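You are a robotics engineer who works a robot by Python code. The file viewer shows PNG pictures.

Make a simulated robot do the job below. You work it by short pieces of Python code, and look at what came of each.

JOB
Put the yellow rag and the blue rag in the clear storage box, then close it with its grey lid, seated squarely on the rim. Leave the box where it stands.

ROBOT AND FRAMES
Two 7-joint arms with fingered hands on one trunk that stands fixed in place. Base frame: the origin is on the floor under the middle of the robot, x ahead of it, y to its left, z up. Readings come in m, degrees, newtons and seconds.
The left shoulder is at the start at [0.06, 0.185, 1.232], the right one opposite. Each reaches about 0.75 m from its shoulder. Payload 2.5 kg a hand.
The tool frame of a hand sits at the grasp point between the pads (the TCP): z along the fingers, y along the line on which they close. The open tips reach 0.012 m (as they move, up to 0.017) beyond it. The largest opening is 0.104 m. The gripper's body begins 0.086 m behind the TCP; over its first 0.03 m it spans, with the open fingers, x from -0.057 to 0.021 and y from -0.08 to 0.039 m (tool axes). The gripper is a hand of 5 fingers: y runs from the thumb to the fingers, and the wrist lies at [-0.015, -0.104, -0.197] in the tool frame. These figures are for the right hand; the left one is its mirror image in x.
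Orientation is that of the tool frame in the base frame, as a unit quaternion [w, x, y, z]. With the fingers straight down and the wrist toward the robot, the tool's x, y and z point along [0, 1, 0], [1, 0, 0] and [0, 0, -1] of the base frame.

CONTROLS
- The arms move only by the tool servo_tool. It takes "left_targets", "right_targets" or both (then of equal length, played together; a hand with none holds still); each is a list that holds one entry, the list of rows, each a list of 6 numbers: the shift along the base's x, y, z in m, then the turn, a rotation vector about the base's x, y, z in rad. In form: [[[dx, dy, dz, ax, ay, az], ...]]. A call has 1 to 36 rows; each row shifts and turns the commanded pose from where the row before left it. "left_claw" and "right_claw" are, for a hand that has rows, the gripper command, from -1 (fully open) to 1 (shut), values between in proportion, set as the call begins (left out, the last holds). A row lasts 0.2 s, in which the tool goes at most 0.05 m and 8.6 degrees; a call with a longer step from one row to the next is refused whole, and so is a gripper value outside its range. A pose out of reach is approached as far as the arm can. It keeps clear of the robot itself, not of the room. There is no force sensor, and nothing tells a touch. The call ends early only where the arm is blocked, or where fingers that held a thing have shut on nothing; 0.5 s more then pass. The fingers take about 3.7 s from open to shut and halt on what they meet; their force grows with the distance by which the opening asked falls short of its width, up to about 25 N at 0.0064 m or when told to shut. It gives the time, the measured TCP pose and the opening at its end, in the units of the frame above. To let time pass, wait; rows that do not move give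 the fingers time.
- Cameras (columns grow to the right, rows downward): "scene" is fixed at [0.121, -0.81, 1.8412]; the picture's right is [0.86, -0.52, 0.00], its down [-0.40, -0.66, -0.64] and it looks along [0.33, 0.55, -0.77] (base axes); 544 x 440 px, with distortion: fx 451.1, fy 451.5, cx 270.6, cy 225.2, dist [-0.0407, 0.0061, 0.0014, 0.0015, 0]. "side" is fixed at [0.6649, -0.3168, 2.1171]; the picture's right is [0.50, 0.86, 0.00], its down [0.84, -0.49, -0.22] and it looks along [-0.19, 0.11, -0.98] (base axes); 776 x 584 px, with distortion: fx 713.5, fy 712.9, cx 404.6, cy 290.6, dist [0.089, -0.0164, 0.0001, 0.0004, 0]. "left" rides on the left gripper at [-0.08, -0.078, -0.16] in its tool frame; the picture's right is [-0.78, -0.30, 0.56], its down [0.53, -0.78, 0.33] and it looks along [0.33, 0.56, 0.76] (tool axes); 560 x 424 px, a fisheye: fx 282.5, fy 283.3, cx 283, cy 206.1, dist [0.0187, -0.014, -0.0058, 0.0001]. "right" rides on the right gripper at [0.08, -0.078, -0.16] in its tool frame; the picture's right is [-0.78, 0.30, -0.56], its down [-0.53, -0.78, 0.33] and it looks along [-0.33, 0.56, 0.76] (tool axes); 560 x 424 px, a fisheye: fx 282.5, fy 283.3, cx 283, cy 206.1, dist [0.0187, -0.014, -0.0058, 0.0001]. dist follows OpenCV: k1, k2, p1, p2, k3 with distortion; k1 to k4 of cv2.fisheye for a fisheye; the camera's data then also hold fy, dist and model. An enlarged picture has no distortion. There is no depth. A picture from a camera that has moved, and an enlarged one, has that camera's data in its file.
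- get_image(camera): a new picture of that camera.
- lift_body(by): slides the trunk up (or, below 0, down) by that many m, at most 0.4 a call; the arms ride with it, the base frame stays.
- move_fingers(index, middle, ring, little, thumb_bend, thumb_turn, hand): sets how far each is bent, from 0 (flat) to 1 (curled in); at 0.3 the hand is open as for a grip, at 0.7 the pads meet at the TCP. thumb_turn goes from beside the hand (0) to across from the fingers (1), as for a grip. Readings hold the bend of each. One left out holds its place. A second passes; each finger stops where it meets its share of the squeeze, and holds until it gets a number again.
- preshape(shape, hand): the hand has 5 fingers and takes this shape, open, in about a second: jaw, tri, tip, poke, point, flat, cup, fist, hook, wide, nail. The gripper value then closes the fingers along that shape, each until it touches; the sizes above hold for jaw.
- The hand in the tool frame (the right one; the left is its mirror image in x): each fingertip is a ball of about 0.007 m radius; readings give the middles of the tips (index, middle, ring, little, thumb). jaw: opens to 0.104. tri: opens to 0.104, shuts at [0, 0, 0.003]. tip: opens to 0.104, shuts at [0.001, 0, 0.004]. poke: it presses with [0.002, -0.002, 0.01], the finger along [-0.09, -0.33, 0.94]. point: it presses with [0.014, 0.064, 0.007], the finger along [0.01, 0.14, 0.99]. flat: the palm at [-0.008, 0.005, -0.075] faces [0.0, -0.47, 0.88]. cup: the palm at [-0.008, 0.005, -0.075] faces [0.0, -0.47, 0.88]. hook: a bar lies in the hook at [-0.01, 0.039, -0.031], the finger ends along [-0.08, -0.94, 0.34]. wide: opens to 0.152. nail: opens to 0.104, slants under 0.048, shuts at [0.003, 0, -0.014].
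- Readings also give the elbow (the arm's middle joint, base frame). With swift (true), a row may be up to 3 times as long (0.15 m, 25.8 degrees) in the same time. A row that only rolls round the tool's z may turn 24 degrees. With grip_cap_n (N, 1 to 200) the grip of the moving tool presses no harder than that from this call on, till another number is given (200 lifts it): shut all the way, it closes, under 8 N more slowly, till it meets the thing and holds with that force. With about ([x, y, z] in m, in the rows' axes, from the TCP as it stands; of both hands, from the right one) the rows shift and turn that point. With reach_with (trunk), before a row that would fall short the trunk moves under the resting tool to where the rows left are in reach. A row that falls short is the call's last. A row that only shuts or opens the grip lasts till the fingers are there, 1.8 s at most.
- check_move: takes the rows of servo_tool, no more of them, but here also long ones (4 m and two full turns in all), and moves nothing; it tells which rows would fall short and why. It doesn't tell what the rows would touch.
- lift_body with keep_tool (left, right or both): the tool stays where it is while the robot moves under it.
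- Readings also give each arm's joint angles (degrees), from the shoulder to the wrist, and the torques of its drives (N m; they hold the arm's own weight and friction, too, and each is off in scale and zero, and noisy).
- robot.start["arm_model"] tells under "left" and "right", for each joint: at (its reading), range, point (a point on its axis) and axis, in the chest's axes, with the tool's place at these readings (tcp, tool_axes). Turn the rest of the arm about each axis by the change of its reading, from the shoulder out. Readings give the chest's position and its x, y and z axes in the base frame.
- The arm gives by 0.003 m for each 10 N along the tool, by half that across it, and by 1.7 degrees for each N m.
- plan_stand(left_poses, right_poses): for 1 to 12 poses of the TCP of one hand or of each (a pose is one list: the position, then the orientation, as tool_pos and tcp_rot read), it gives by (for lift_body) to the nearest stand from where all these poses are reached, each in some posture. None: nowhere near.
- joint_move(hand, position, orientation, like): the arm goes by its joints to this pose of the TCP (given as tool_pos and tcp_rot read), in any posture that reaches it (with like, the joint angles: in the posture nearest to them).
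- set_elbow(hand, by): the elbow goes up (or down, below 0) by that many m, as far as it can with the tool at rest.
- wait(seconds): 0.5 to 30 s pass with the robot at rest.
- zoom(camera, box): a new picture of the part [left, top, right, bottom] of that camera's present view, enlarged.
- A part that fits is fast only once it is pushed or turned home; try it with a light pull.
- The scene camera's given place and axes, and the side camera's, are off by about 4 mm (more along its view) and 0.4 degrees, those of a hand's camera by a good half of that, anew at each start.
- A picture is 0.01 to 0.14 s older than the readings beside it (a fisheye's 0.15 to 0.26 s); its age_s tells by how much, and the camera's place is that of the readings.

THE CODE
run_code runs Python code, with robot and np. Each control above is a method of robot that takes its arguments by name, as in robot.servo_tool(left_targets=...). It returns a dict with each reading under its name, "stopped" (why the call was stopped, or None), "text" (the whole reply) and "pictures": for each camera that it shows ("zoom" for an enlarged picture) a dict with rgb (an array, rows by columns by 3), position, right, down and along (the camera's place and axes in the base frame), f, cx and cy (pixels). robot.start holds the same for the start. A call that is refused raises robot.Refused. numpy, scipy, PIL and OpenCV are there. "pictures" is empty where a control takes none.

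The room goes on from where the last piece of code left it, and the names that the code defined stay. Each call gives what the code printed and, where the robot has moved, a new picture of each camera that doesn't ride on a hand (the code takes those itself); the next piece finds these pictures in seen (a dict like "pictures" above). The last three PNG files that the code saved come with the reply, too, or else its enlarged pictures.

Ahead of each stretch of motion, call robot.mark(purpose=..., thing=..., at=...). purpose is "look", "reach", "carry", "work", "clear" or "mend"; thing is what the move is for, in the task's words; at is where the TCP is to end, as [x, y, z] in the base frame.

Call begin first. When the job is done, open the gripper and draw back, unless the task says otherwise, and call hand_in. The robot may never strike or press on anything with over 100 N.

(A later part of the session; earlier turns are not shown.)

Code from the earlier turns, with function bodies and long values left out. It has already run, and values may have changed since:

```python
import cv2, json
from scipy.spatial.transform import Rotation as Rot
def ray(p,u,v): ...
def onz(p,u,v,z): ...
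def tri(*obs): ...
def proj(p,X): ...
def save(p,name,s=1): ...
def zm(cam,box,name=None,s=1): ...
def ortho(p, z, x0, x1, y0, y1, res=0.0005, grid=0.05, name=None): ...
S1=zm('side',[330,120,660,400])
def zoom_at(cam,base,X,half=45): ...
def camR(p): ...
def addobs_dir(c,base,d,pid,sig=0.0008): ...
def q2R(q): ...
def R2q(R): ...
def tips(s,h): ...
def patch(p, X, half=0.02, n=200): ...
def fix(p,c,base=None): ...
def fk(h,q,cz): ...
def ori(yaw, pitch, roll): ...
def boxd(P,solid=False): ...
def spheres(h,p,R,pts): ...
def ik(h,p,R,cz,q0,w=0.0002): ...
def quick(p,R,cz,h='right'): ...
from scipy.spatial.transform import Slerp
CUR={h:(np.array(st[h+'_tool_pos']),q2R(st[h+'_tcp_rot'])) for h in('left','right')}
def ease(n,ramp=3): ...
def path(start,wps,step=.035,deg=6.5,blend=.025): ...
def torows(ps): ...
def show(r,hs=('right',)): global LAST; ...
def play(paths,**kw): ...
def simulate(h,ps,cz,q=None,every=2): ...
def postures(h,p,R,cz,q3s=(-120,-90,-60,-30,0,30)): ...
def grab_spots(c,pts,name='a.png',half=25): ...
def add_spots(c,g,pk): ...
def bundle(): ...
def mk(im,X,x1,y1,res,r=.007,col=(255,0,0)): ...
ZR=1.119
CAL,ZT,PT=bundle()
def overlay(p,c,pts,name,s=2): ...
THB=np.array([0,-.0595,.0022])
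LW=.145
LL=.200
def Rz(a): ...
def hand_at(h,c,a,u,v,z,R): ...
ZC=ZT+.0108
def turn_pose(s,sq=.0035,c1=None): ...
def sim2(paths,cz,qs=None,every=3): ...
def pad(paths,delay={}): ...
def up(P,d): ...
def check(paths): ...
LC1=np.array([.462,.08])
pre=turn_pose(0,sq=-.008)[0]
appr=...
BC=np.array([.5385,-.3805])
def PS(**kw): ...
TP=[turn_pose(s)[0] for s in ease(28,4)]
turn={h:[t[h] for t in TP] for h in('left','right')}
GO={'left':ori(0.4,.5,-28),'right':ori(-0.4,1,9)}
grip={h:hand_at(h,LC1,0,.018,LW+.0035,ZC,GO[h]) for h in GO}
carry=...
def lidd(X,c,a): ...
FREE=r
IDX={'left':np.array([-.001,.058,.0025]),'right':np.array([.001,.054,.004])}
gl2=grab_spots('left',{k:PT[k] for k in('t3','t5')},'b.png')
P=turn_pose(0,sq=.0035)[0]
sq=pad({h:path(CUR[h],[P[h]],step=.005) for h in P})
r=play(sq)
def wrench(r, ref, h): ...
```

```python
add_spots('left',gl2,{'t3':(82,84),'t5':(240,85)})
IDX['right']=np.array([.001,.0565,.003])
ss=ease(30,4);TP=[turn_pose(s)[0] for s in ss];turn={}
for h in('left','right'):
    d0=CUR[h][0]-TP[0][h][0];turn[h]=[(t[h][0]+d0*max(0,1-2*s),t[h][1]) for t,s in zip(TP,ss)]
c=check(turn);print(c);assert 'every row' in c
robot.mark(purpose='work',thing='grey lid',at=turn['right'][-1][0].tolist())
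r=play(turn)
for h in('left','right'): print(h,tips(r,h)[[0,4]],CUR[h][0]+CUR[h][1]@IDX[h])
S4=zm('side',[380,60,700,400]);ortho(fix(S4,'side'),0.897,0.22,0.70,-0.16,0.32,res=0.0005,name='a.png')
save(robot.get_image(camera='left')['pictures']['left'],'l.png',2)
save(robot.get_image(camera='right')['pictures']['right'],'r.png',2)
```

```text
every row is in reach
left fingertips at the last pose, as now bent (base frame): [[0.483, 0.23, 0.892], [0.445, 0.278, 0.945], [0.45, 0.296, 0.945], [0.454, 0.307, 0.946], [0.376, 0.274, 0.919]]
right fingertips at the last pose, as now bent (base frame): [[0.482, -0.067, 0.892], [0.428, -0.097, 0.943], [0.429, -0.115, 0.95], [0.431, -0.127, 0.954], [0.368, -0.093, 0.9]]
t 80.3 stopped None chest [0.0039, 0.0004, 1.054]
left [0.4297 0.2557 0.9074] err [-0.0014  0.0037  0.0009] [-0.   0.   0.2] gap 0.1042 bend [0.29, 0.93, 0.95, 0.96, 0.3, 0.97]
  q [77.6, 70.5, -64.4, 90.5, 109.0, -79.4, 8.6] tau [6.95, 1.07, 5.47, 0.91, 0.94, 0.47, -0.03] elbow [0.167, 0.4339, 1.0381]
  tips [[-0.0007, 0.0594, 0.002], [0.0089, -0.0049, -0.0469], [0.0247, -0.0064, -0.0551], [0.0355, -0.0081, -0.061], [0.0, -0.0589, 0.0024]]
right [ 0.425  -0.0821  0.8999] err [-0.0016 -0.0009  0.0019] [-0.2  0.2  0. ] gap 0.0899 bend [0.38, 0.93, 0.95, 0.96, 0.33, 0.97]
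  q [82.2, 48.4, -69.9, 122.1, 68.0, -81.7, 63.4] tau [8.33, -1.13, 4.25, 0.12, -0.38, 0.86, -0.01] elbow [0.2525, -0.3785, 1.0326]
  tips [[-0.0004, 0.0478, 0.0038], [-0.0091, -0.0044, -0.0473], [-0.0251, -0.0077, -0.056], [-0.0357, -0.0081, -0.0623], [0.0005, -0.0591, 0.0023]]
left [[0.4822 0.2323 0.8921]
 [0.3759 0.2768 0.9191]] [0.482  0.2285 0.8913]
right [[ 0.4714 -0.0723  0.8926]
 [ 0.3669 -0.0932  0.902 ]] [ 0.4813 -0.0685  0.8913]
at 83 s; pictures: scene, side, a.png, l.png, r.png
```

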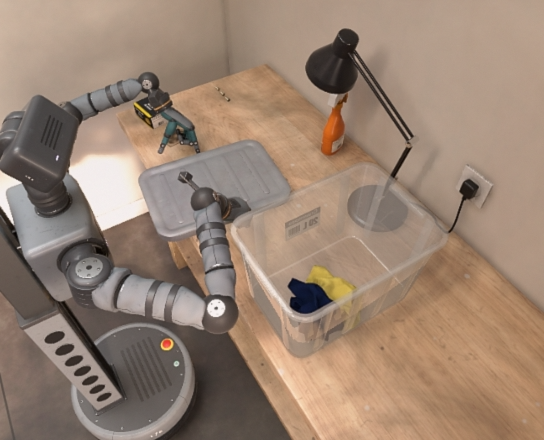

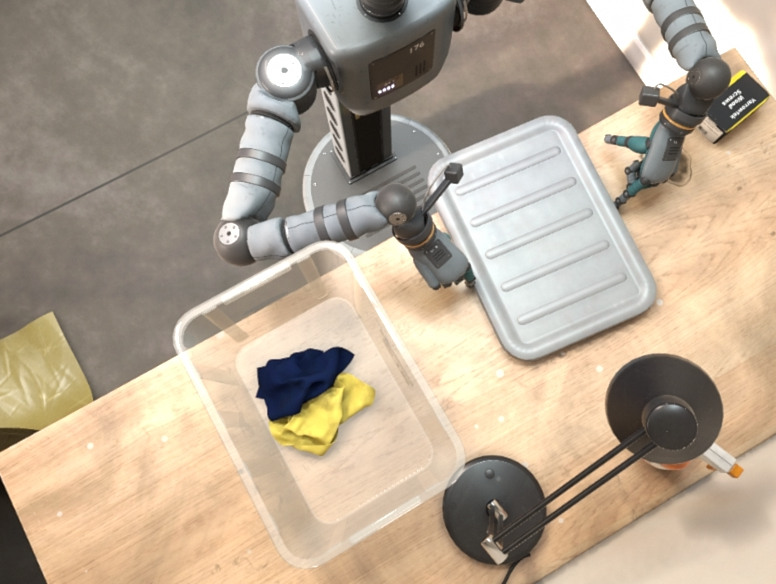

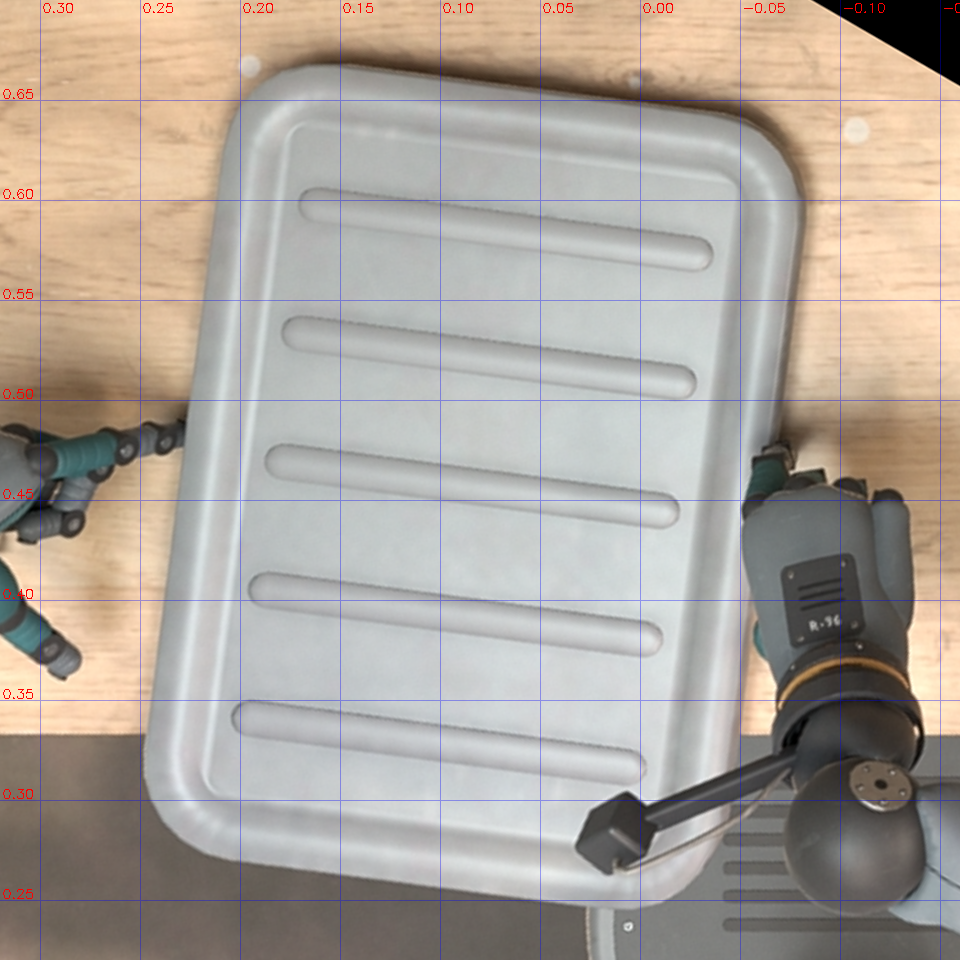

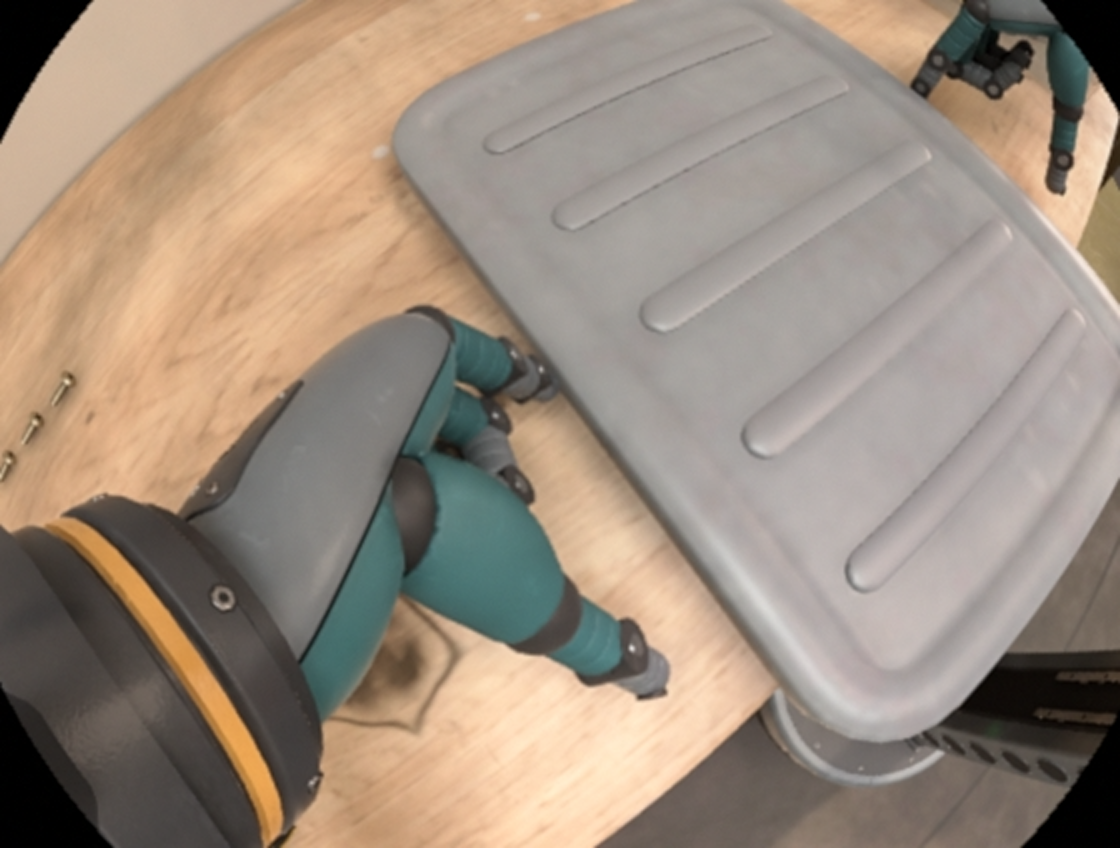

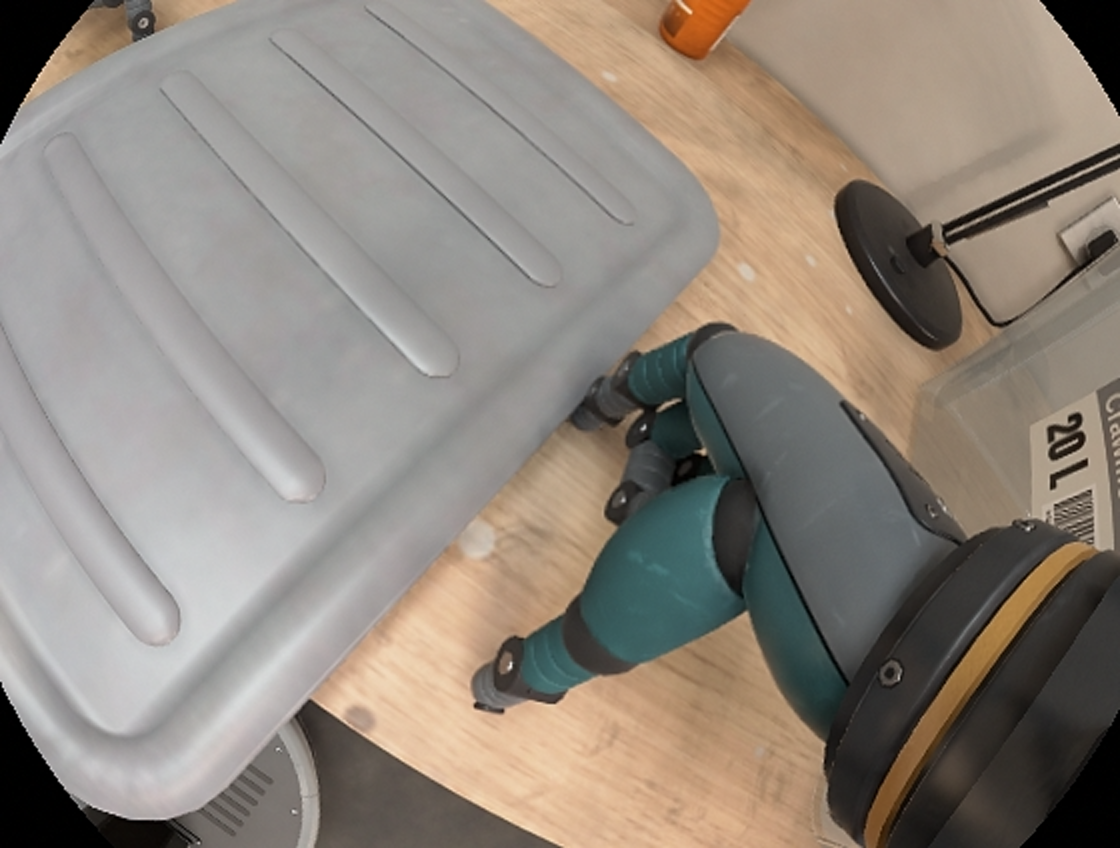

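```python
from scipy.ndimage import map_coordinates, gaussian_filter
from scipy.optimize import minimize
RIBP=[]
for k in range(-2,3):
    for v in np.linspace(-.093,.093,14):
        for sg in(1,-1): RIBP.append([k*.0647+sg*.009,v,sg,0])
    for sg in(1,-1):
        for t in np.linspace(-1.2,1.2,9): RIBP.append([k*.0647+.009*np.sin(t),sg*(.0955+.009*np.cos(t)),np.sin(t),sg*np.cos(t)])
RIBP=np.array(RIBP)
def outline(hl,hw,r=.055,n=10):
    o=[]
    for k,(sx,sy) in enumerate(((1,1),(-1,1),(-1,-1),(1,-1))):
        for t in np.linspace(0,np.pi/2,n)+k*np.pi/2: o.append([sx*(hl-r)+r*np.cos(t),sy*(hw-r)+r*np.sin(t)])
    o=np.array(o+o[:1]);return np.vstack([np.linspace(a,b,max(2,int(np.linalg.norm(b-a)/.008)),endpoint=False) for a,b in zip(o,o[1:])])
def L2W(x,uv,h):
    # x: cx,cy,z of skirt bottom,yaw,pitch,roll (deg)
    R=Rot.from_euler('ZYX',x[3:6],degrees=True).as_matrix();return np.column_stack([uv,np.full(len(uv),h)])@R.T+x[:3]
def fitlid(pics,x0,free=(0,1,3),HR=.0195):
    x=np.array(x0,float);sc=np.array([.001,.001,.001,.4,.4,.4])[list(free)]
    for w in(.003,.0015,.0008):
        G=[gaussian_filter(np.log(p['rgb'].mean(2)+5.),max(.6,.5*w*p['f']/np.linalg.norm(x[:3]-p['position']))) for p in pics]
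        def cost(d):
            y=x.copy();y[list(free)]+=d*sc;c=0
            for p,g in zip(pics,G):
                v=[map_coordinates(g,proj(p,L2W(y,RIBP[:,:2]+k*w*1.3*RIBP[:,2:],HR)).T[::-1],order=1,mode='nearest') for k in(-1,0,1)]
                c-=np.tanh((np.minimum(v[0],v[2])*.5+(v[0]+v[2])*.25-v[1])/.04).mean()
            return c
        n=len(free);s=minimize(cost,np.zeros(n),method='Nelder-Mead',options=dict(initial_simplex=np.vstack([np.zeros(n),np.eye(n)*w*700]),xatol=.03,fatol=1e-4))
        x[list(free)]+=s.x*sc
    return x,s.fun
def draw(p,x,s=1.5,HR=.0195,box=False):
    im=cv2.resize(p['rgb'],None,fx=s,fy=s,interpolation=cv2.INTER_CUBIC)
    L=[(L2W(x,RIBP[:,:2],HR),(255,0,0)),(L2W(x,outline(LL,LW),0),(0,200,0)),(L2W(x,outline(LL,LW),.022),(255,0,0))]
    if box: L.append((L2W(np.array([*BC,ZR,0,0,0]),outline(.196,.141,.051),-.004),(0,0,255)))
    for X,c in L:
        for uv in proj(p,X):
            if np.abs(uv).max()<1e4: cv2.circle(im,tuple(int(round((a+.5)*s-.5)) for a in uv),1,c,-1)
    return im
print(fitlid([fix(S1,'side')],[.468,-.012,ZT,-91.8,0,0]))
xl,f=fitlid([fix(S4,'side')],[.457,.084,ZT,-7.5,0,0]);print(xl,f);assert abs(xl[3]+7.5)<1
IDX={'left':np.array([-.001,.0585,.0025]),'right':np.array([.001,.057,.003])}
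def grip_pose(c,a,z,sq,dy=.7):
    return {'left':hand_at('left',c,a,.018,LW+.007-sq,z,ori(a+.4-dy,.3,-28)),'right':hand_at('right',c,a,.018,LW+.007-sq,z,ori(a-.4+dy,.6,9.5))}
G0=grip_pose(xl[:2],xl[3],ZC,-.004)
def about_index(h,A,B,ss,bulge):
    a=A[0]+A[1]@IDX[h];b=B[0]+B[1]@IDX[h];sl=Slerp([0,1],Rot.from_matrix([A[1],B[1]]));out=[]
    n=np.append(Rz(xl[3])@[0,1],0);dn=n*((b-a)@n)
    for s in ss:
        R=sl(min(s,1)).as_matrix();out.append((a+dn*min(1,s*bulge)+(b-a-dn)*s-R@IDX[h],R))
    return out
mv={h:about_index(h,CUR[h],G0[h],ease(9),5) for h in G0}
sim2(mv,1.053)
robot.mark(purpose='reach',thing='grey lid',at=G0['right'][0].tolist())
r=play(mv,left_claw=-1,right_claw=-1);FREE=r
S4=zm('side',[380,60,700,400]);xl,f=fitlid([fix(S4,'side')],xl);print(xl,f);save(draw(fix(S4,'side'),xl),'a.png')
def rel(r,x):
    R=Rot.from_euler('ZYX',x[3:6],degrees=True).as_matrix()
    for h in('left','right'): print(h,'tips in lid frame',((tips(r,h)[[0,4]]-x[:3])@R).round(4).tolist())
rel(r,xl)
for h in('left','right'):
    b=robot.get_image(camera=h)['pictures'][h];save(draw(fix(b,h,b),xl,2),h[0]+'.png')
```

```text
(array([  0.4673,  -0.013 ,   0.8805, -91.6146,   0.    ,   0.    ]), np.float64(-0.21028338550538048))
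[ 0.4569  0.0842  0.8805 -7.2675  0.      0.    ] 0.046040355217915586
 0 | [ 78  69 -65  89 109 -79   8] e0.000 L0.402 box0.481 chest0.281 | [ 82  48 -70 121  68 -81  63] e0.000 L0.293 box0.018 chest0.176 arms0.264
 3 | [ 75  74 -64  93 109 -73  10] e0.000 L0.390 box0.482 chest0.284 | [ 82  49 -71 125  64 -84  71] e0.000 L0.276 box0.029 chest0.161 arms0.268
 6 | [ 71  81 -65 104 106 -58  17] e0.000 L0.356 box0.482 chest0.266 | [ 82  45 -72 131  57 -92  87] e0.000 L0.253 box0.039 chest0.132 arms0.238
 9 | [ 69  84 -66 109 103 -50  22] e0.000 L0.338 box0.478 chest0.255 | [ 82  42 -73 133  55 -97  95] e0.000 L0.244 box0.036 chest0.119 arms0.220
t 86.0 stopped None chest [0.0031, 0.0004, 1.0522]
left [0.4358 0.2471 0.8929] err [-0.001   0.0008  0.0002] [-0.1  0.3 -0.2] gap 0.1042 bend [0.3, 0.93, 0.95, 0.96, 0.3, 0.97]
  q [68.7, 84.8, -65.3, 109.6, 103.3, -50.5, 21.7] tau [6.45, 2.68, 5.75, -0.4, 0.22, 0.81, -0.07] elbow [0.1075, 0.4516, 1.0429]
  tips [[0.0002, 0.0591, 0.0023], [0.0089, -0.0049, -0.0469], [0.0247, -0.0064, -0.0551], [0.0355, -0.0081, -0.061], [0.0, -0.0589, 0.0024]]
right [ 0.3978 -0.0678  0.8951] err [-0.0005 -0.0005  0.0016] [0.1 0.  0.3] gap 0.0993 bend [0.3, 0.93, 0.95, 0.96, 0.33, 0.97]
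  q [83.4, 42.6, -74.0, 134.5, 55.5, -96.7, 95.2] tau [7.41, -0.39, 3.94, -0.1, -0.77, 0.04, 0.03] elbow [0.2686, -0.3539, 1.0337]
  tips [[0.0001, 0.0583, 0.0029], [-0.0091, -0.0044, -0.0473], [-0.0251, -0.0077, -0.056], [-0.0357, -0.0081, -0.0623], [0.0005, -0.0591, 0.0023]]
[ 0.4556  0.0844  0.8805 -6.2988  0.      0.    ] 0.0456144381260452
left tips in lid frame [[0.0215, 0.1573, 0.0103], [-0.0965, 0.1598, 0.0103]]
right tips in lid frame [[0.0175, -0.1575, 0.0124], [-0.0999, -0.1562, 0.0119]]
at 86 s; pictures: scene, side, a.png, l.png, r.png
```

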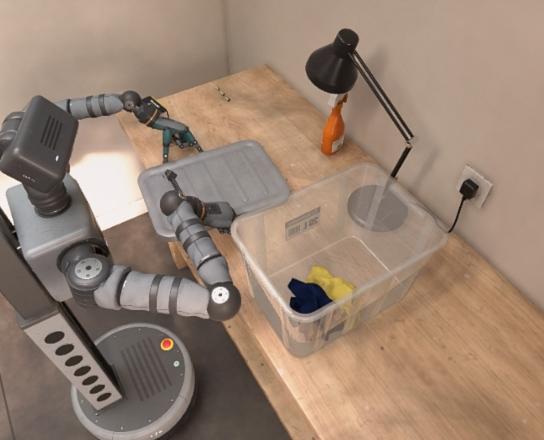

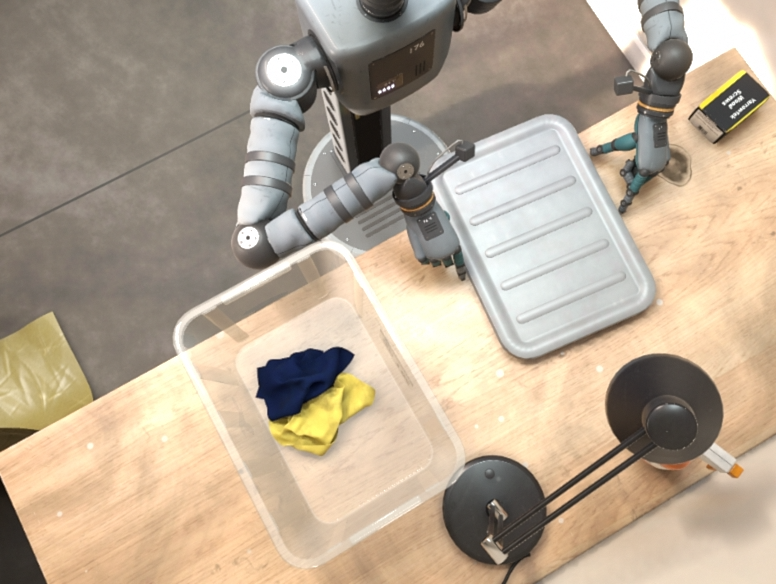

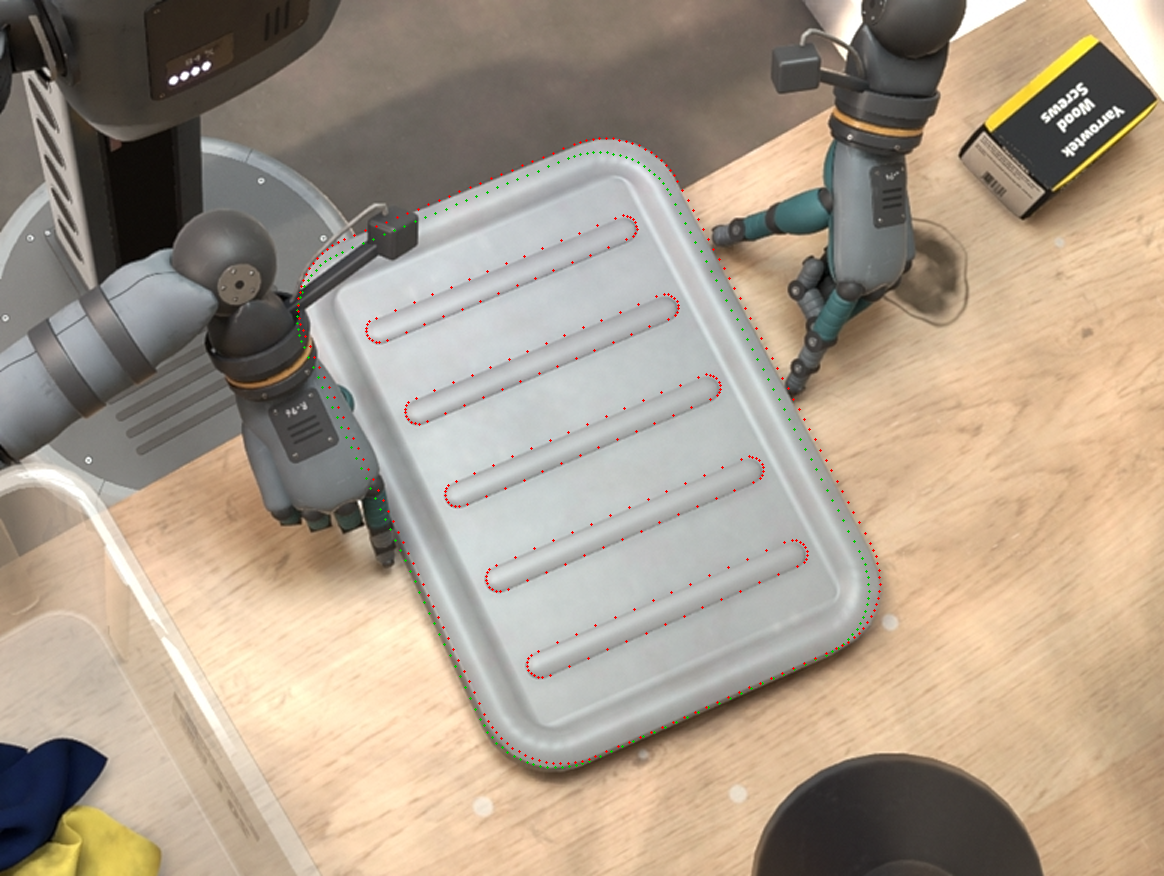

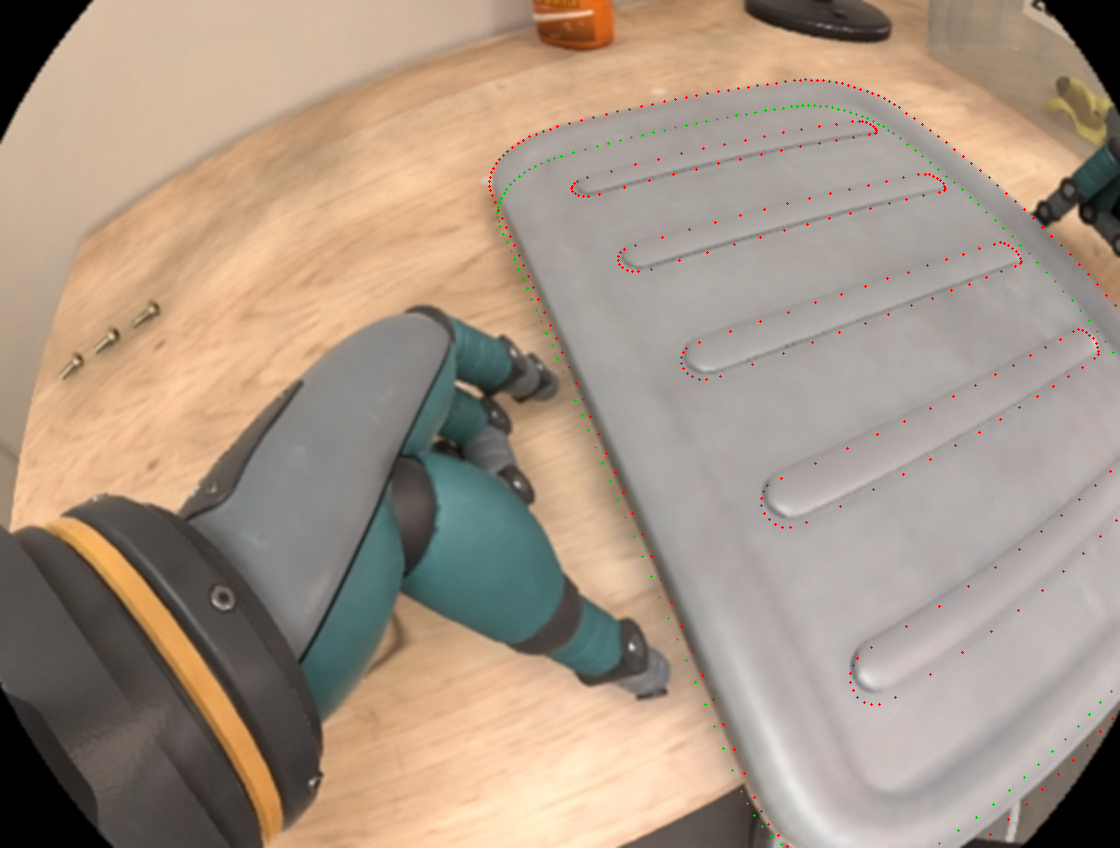

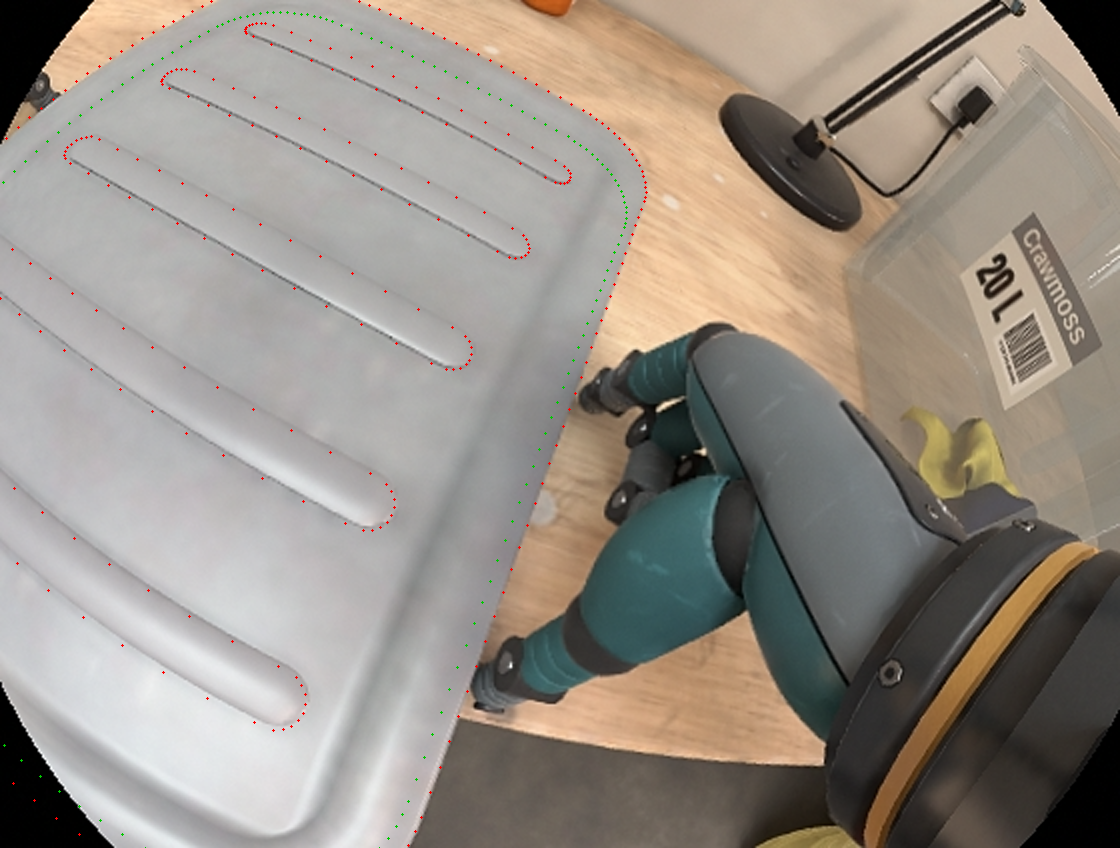

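```python
IDX={'left':np.array([0,.059,.0023]),'right':np.array([0,.0583,.003])}
T0=(fix(S4,'side'),xl.copy())
GC=np.array([.456,.0843]);GA=-6.6;SQ=.0068
G1=grip_pose(GC,GA,ZC-.0003,SQ,dy=.9)
mv=pad({h:path(CUR[h],[G1[h]],step=.004) for h in G1})
robot.mark(purpose='reach',thing='grey lid',at=G1['right'][0].tolist())
r=play(mv);SQZ=r
for h in('left','right'): print(h,'F',wrench(r,FREE,h))
S4=zm('side',[380,60,700,400]);xl,f=fitlid([fix(S4,'side')],xl);print(xl,f);rel(r,xl)
for h in('left','right'):
    b=robot.get_image(camera=h)['pictures'][h];zm(h,[220,150,400,380] if h=='left' else [170,150,350,380],h[0]+'.png',1.6)
```

```text
t 87.6 stopped None chest [0.0032, 0.0005, 1.0522]
left [0.4309 0.2399 0.8952] err [-0.0012  0.0052  0.0025] [-0.   0.2  0.1] gap 0.094 bend [0.3, 0.93, 0.95, 0.96, 0.33, 0.98]
  q [68.8, 85.2, -65.1, 112.5, 100.6, -49.9, 26.0] tau [5.66, 1.22, 5.43, 1.41, 1.0, 1.01, 0.1] elbow [0.1035, 0.4516, 1.0446]
  tips [[0.0011, 0.0586, 0.0017], [0.0089, -0.0049, -0.0469], [0.0247, -0.0064, -0.0551], [0.0355, -0.0081, -0.061], [0.0015, -0.0598, 0.0011]]
right [ 0.3985 -0.0581  0.895 ] err [-0.0007 -0.0019  0.0017] [-0.2  0.2 -0.4] gap 0.0962 bend [0.31, 0.93, 0.95, 0.96, 0.34, 0.99]
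  q [83.6, 40.1, -74.3, 133.5, 55.3, -97.8, 96.0] tau [8.1, -2.21, 4.25, 0.58, -0.69, 1.24, 0.17] elbow [0.2792, -0.3429, 1.0337]
  tips [[-0.0006, 0.0567, 0.0029], [-0.0091, -0.0044, -0.0473], [-0.0251, -0.0077, -0.056], [-0.0357, -0.0081, -0.0623], [-0.0019, -0.0599, 0.0006]]
left F [ 0.1895 -4.8003 -0.5871]
right F [0.1806 4.614  0.0937]
[ 0.4545  0.0854  0.8805 -6.528   0.      0.    ] 0.0431063884341142
left tips in lid frame [[0.0176, 0.1507, 0.0128], [-0.1008, 0.1519, 0.013]]
right tips in lid frame [[0.0174, -0.1492, 0.012], [-0.0992, -0.1506, 0.0132]]
at 88 s; pictures: scene, side, l.png, r.png
```

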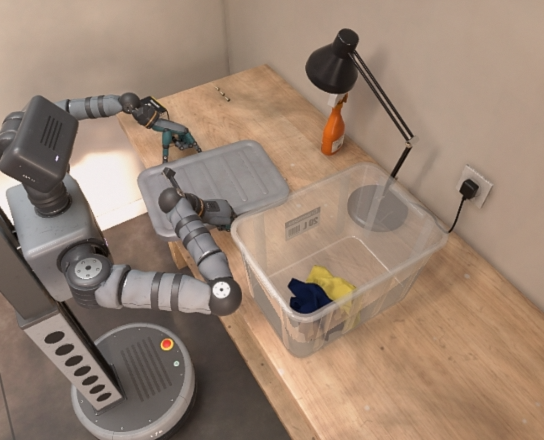

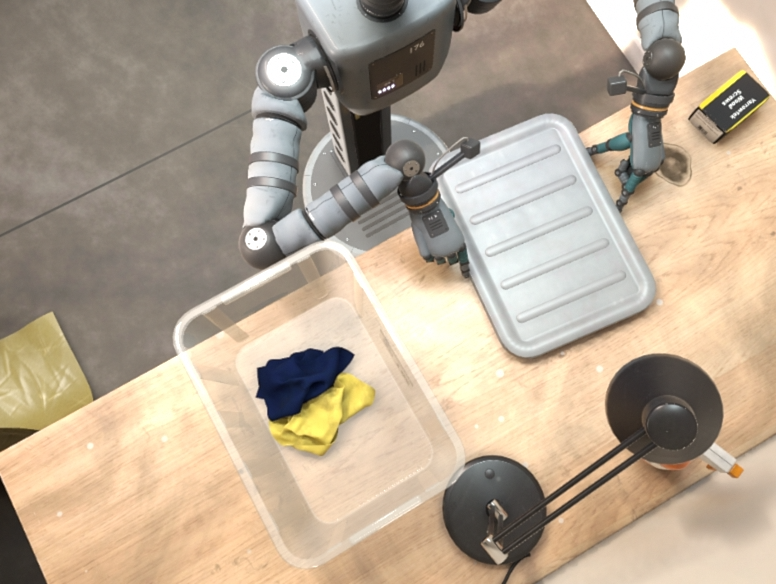

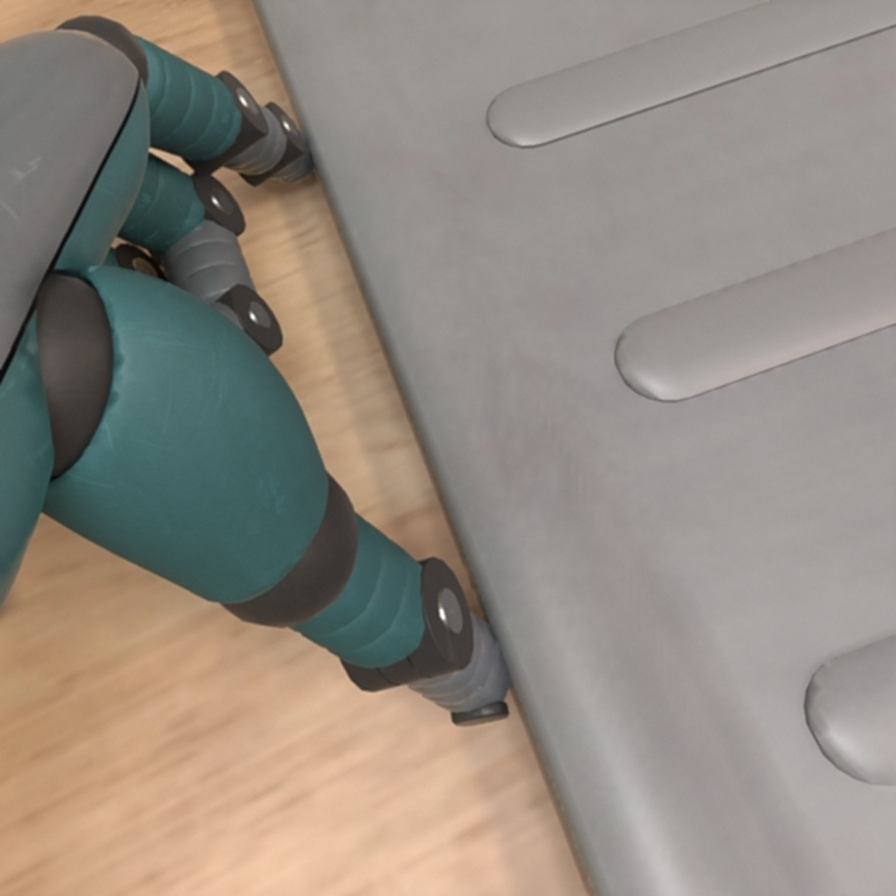

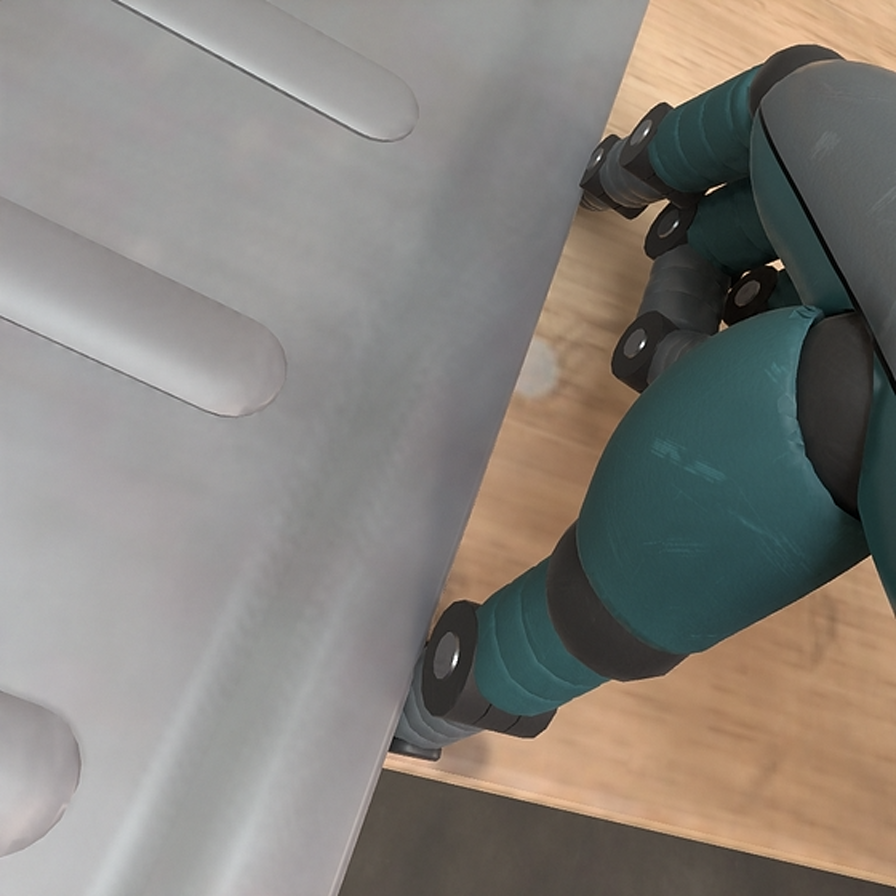

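```python
SQ=.0108;GC=GC+Rz(GA)@[0,-.002]
G1=grip_pose(GC,GA,ZC-.0003,SQ,dy=1.1)
mv=pad({h:path(CUR[h],[G1[h]],step=.004) for h in G1})
r=play(mv);SQZ=r
def wrench2(r,ref,h,n):
    q=np.array(r[h+'_joint angles']);cz=r['chest position'][2];J=[]
    def f(q):
        p,R,_=fk(h,q,cz);a=p+R@IDX[h];b=p+R@THB;return np.array([a@n,b@n,a[2],a[0]])
    for i in range(7):
        d=np.zeros(7);d[i]=.1;J.append((f(q+d)-f(q-d))/np.radians(.2))
    w=1/np.array([.6,.6,.3,.3,.08,.08,.04]);dt=np.array(r[h+'_joint torques'])-np.array(ref[h+'_joint torques'])
    return np.linalg.lstsq(np.array(J)*w[:,None],dt*w,rcond=None)[0]
for h in('left','right'): print(h,'F',wrench(r,FREE,h),wrench2(r,FREE,h,np.append(Rz(GA)@[0,1],0)))
S4=zm('side',[380,60,700,400]);xl,f=fitlid([fix(S4,'side')],xl);print(xl,f);rel(r,xl)
HB={h:robot.get_image(camera=h)['pictures'][h] for h in('left','right')}
for h in('left','right'): zm(h,[220,150,400,380] if h=='left' else [170,150,350,380],h[0]+'.png',1.6)
```

```text
t 88.9 stopped None chest [0.003, 0.0005, 1.0521]
left [0.4336 0.2362 0.8954] err [0.0021 0.0073 0.0027] [0.5 0.1 0.7] gap 0.1039 bend [0.3, 0.93, 0.95, 0.96, 0.29, 0.99]
  q [68.9, 84.9, -65.0, 113.1, 99.1, -50.1, 27.7] tau [5.97, -3.07, 5.4, 3.51, 2.36, 1.49, 0.29] elbow [0.1026, 0.4537, 1.045]
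  tips [[0.0011, 0.0586, 0.0017], [0.0089, -0.0049, -0.0469], [0.0247, -0.0064, -0.0551], [0.0355, -0.0081, -0.061], [0.0029, -0.0601, 0.0009]]
right [ 0.3996 -0.0588  0.8948] err [ 0.0002 -0.0044  0.0015] [-0.5 -0.1 -0.4] gap 0.0953 bend [0.3, 0.93, 0.95, 0.96, 0.35, 1.0]
  q [83.6, 40.1, -74.4, 133.4, 55.1, -97.9, 95.6] tau [7.92, -4.61, 5.35, 1.02, -0.97, 3.15, 0.44] elbow [0.2792, -0.3429, 1.0337]
  tips [[-0.0006, 0.0567, 0.0029], [-0.0091, -0.0044, -0.0473], [-0.0251, -0.0077, -0.056], [-0.0357, -0.0081, -0.0623], [-0.001, -0.06, 0.0019]]
left F [  0.7974 -12.622   -0.8019] [-7.2049 -6.3427 -0.8637  1.4524]
right F [ 3.0125 12.0311 -0.2008] [ 7.9069  5.981  -0.0458  0.4641]
[ 0.4561  0.0843  0.8805 -6.2365  0.      0.    ] 0.0338061029118799
left tips in lid frame [[0.0197, 0.1485, 0.013], [-0.099, 0.1509, 0.0127]]
right tips in lid frame [[0.0161, -0.1487, 0.0122], [-0.1006, -0.1489, 0.0115]]
at 89 s; pictures: scene, side, l.png, r.png
```

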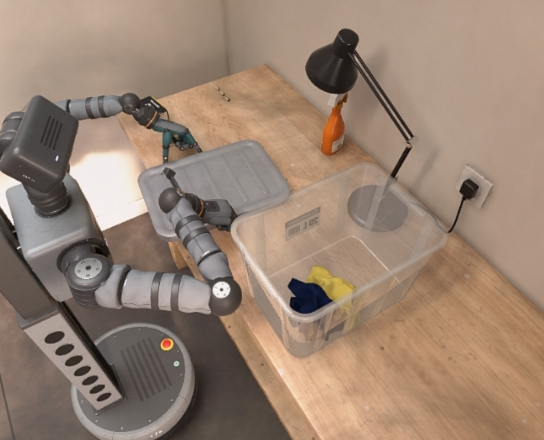

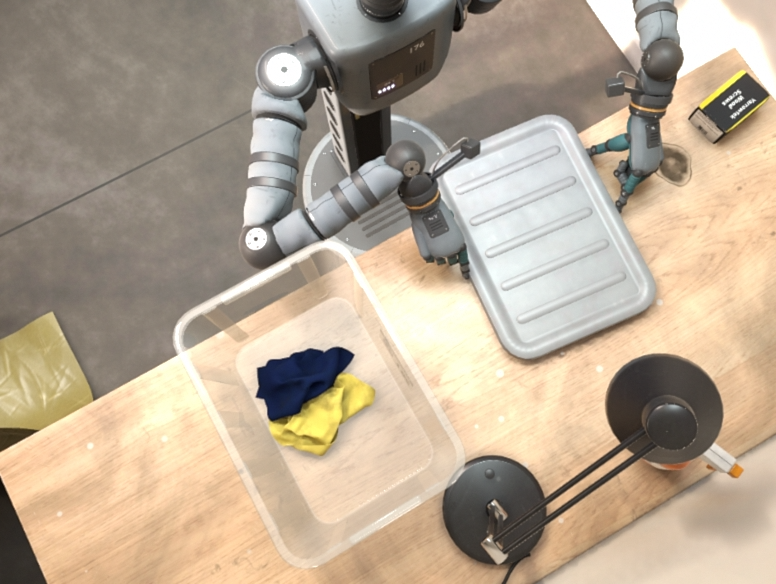

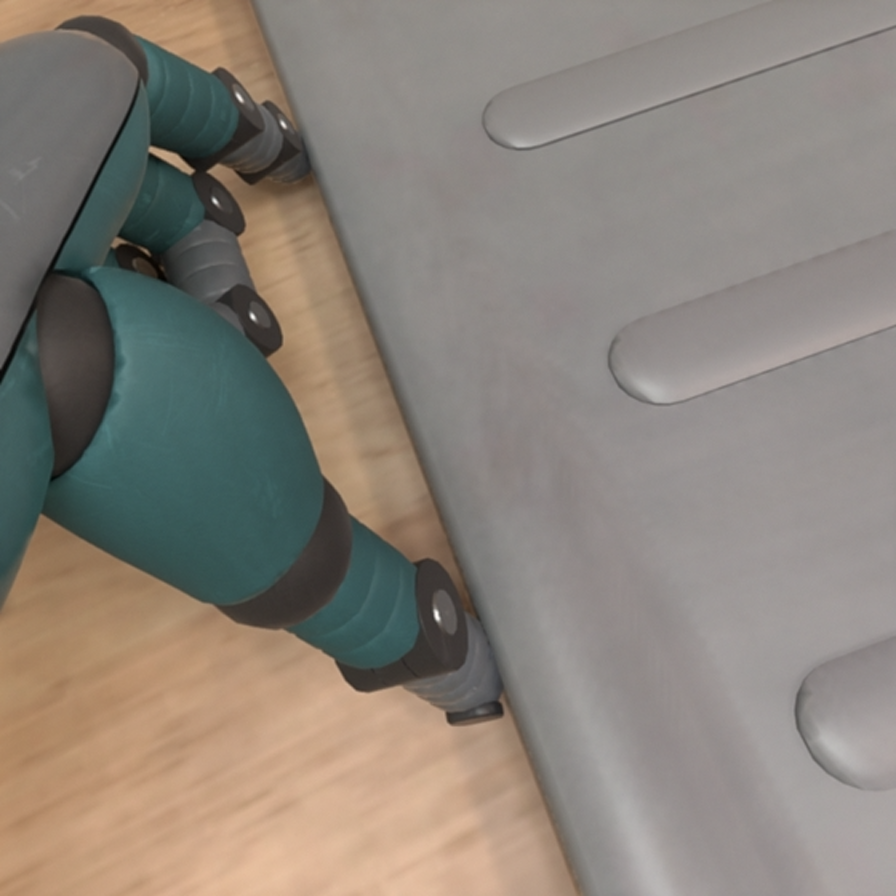

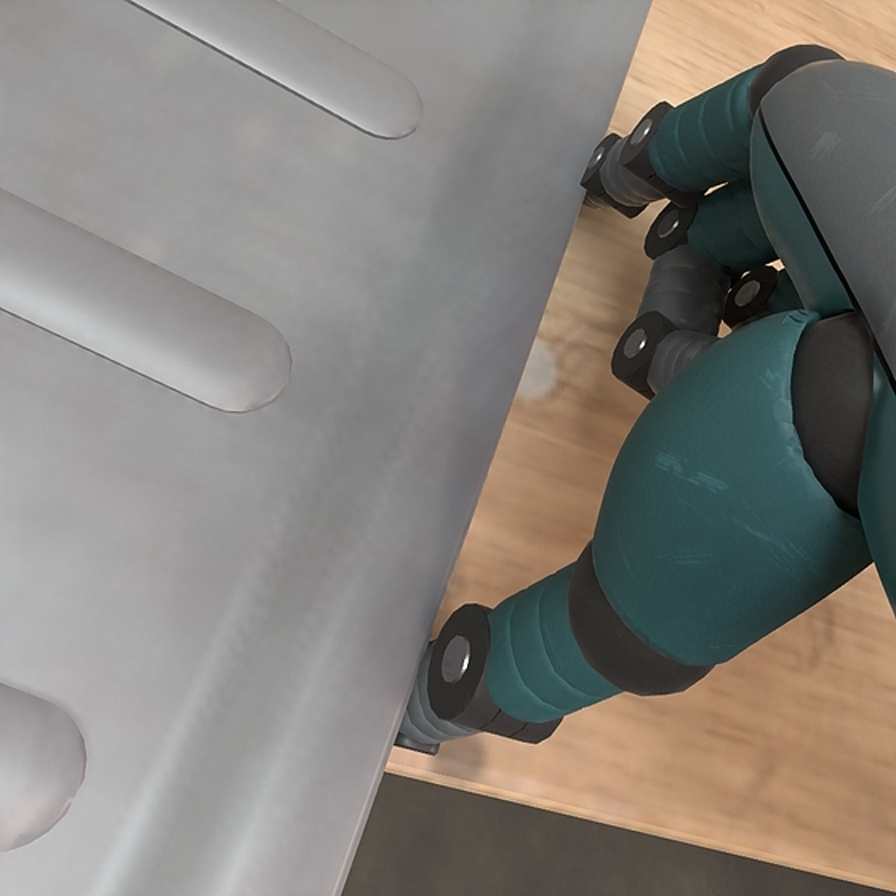

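```python
LID=(np.array([*GC,ZT]),Rot.from_euler('z',GA,degrees=True).as_matrix())
GR={h:(LID[1].T@(CUR[h][0]-LID[0]),LID[1].T@CUR[h][1]) for h in CUR}
def both(ls): return {h:[(p+R@GR[h][0],R@GR[h][1]) for p,R in ls] for h in GR}
def RE(y=0,p=0,r=0): return Rot.from_euler('ZYX',[y,p,r],degrees=True).as_matrix()
ls=path(LID,[(LID[0]+[0,0,.010],RE(GA)),(LID[0]+[-.004,-.004,.030],RE(0))],step=.005,deg=1.3,blend=.003)
c=check(both(ls));print(len(ls),c);assert 'every row' in c
robot.mark(purpose='carry',thing='grey lid',at=(np.array([*BC,1.10])+GR['right'][0]).tolist())
r=play(both(ls));LID=ls[-1]
for h in('left','right'): print(h,'dF',wrench(r,SQZ,h))
for h in('left','right'): zm(h,[220,150,400,380] if h=='left' else [170,150,350,380],h[0]+'.png',1.6)
```

```text
11 every row is in reach
left fingertips at the last pose, as now bent (base frame): [[0.468, 0.222, 0.921], [0.405, 0.252, 0.961], [0.402, 0.27, 0.96], [0.401, 0.283, 0.96], [0.349, 0.224, 0.921]]
right fingertips at the last pose, as now bent (base frame): [[0.47, -0.064, 0.923], [0.407, -0.081, 0.969], [0.404, -0.098, 0.975], [0.403, -0.11, 0.979], [0.352, -0.067, 0.922]]
t 91.6 stopped None chest [0.0032, 0.0005, 1.0522]
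left [0.4101 0.2291 0.9234] err [-0.0007  0.0079  0.0007] [0.7 0.5 0.8] gap 0.0993 bend [0.3, 0.93, 0.95, 0.96, 0.33, 0.99]
  q [71.7, 89.8, -62.0, 123.1, 93.1, -53.4, 43.8] tau [6.38, -2.8, 6.16, 3.22, 2.03, 2.72, 0.29] elbow [0.079, 0.4567, 1.0565]
  tips [[0.0001, 0.0573, 0.0025], [0.0089, -0.0049, -0.0469], [0.0247, -0.0064, -0.0551], [0.0355, -0.0081, -0.061], [-0.0004, -0.0591, 0.0012]]
right [ 0.4108 -0.07    0.9229] err [-0.0007 -0.006  -0.0004] [-0.4  0.3 -1.2] gap 0.0973 bend [0.3, 0.93, 0.95, 0.96, 0.33, 1.0]
  q [86.1, 44.0, -69.4, 129.7, 62.4, -93.3, 83.8] tau [8.5, -6.28, 5.29, 1.52, 0.0, 3.46, 0.26] elbow [0.2675, -0.3592, 1.0444]
  tips [[0.0003, 0.0583, 0.0021], [-0.0091, -0.0044, -0.0473], [-0.0251, -0.0077, -0.056], [-0.0357, -0.0081, -0.0623], [-0.0031, -0.058, 0.0004]]
left dF [ 6.0491 -2.1682  0.4671]
right dF [-4.0471  1.4739  0.159 ]
at 92 s; pictures: scene, side, l.png, r.png
```

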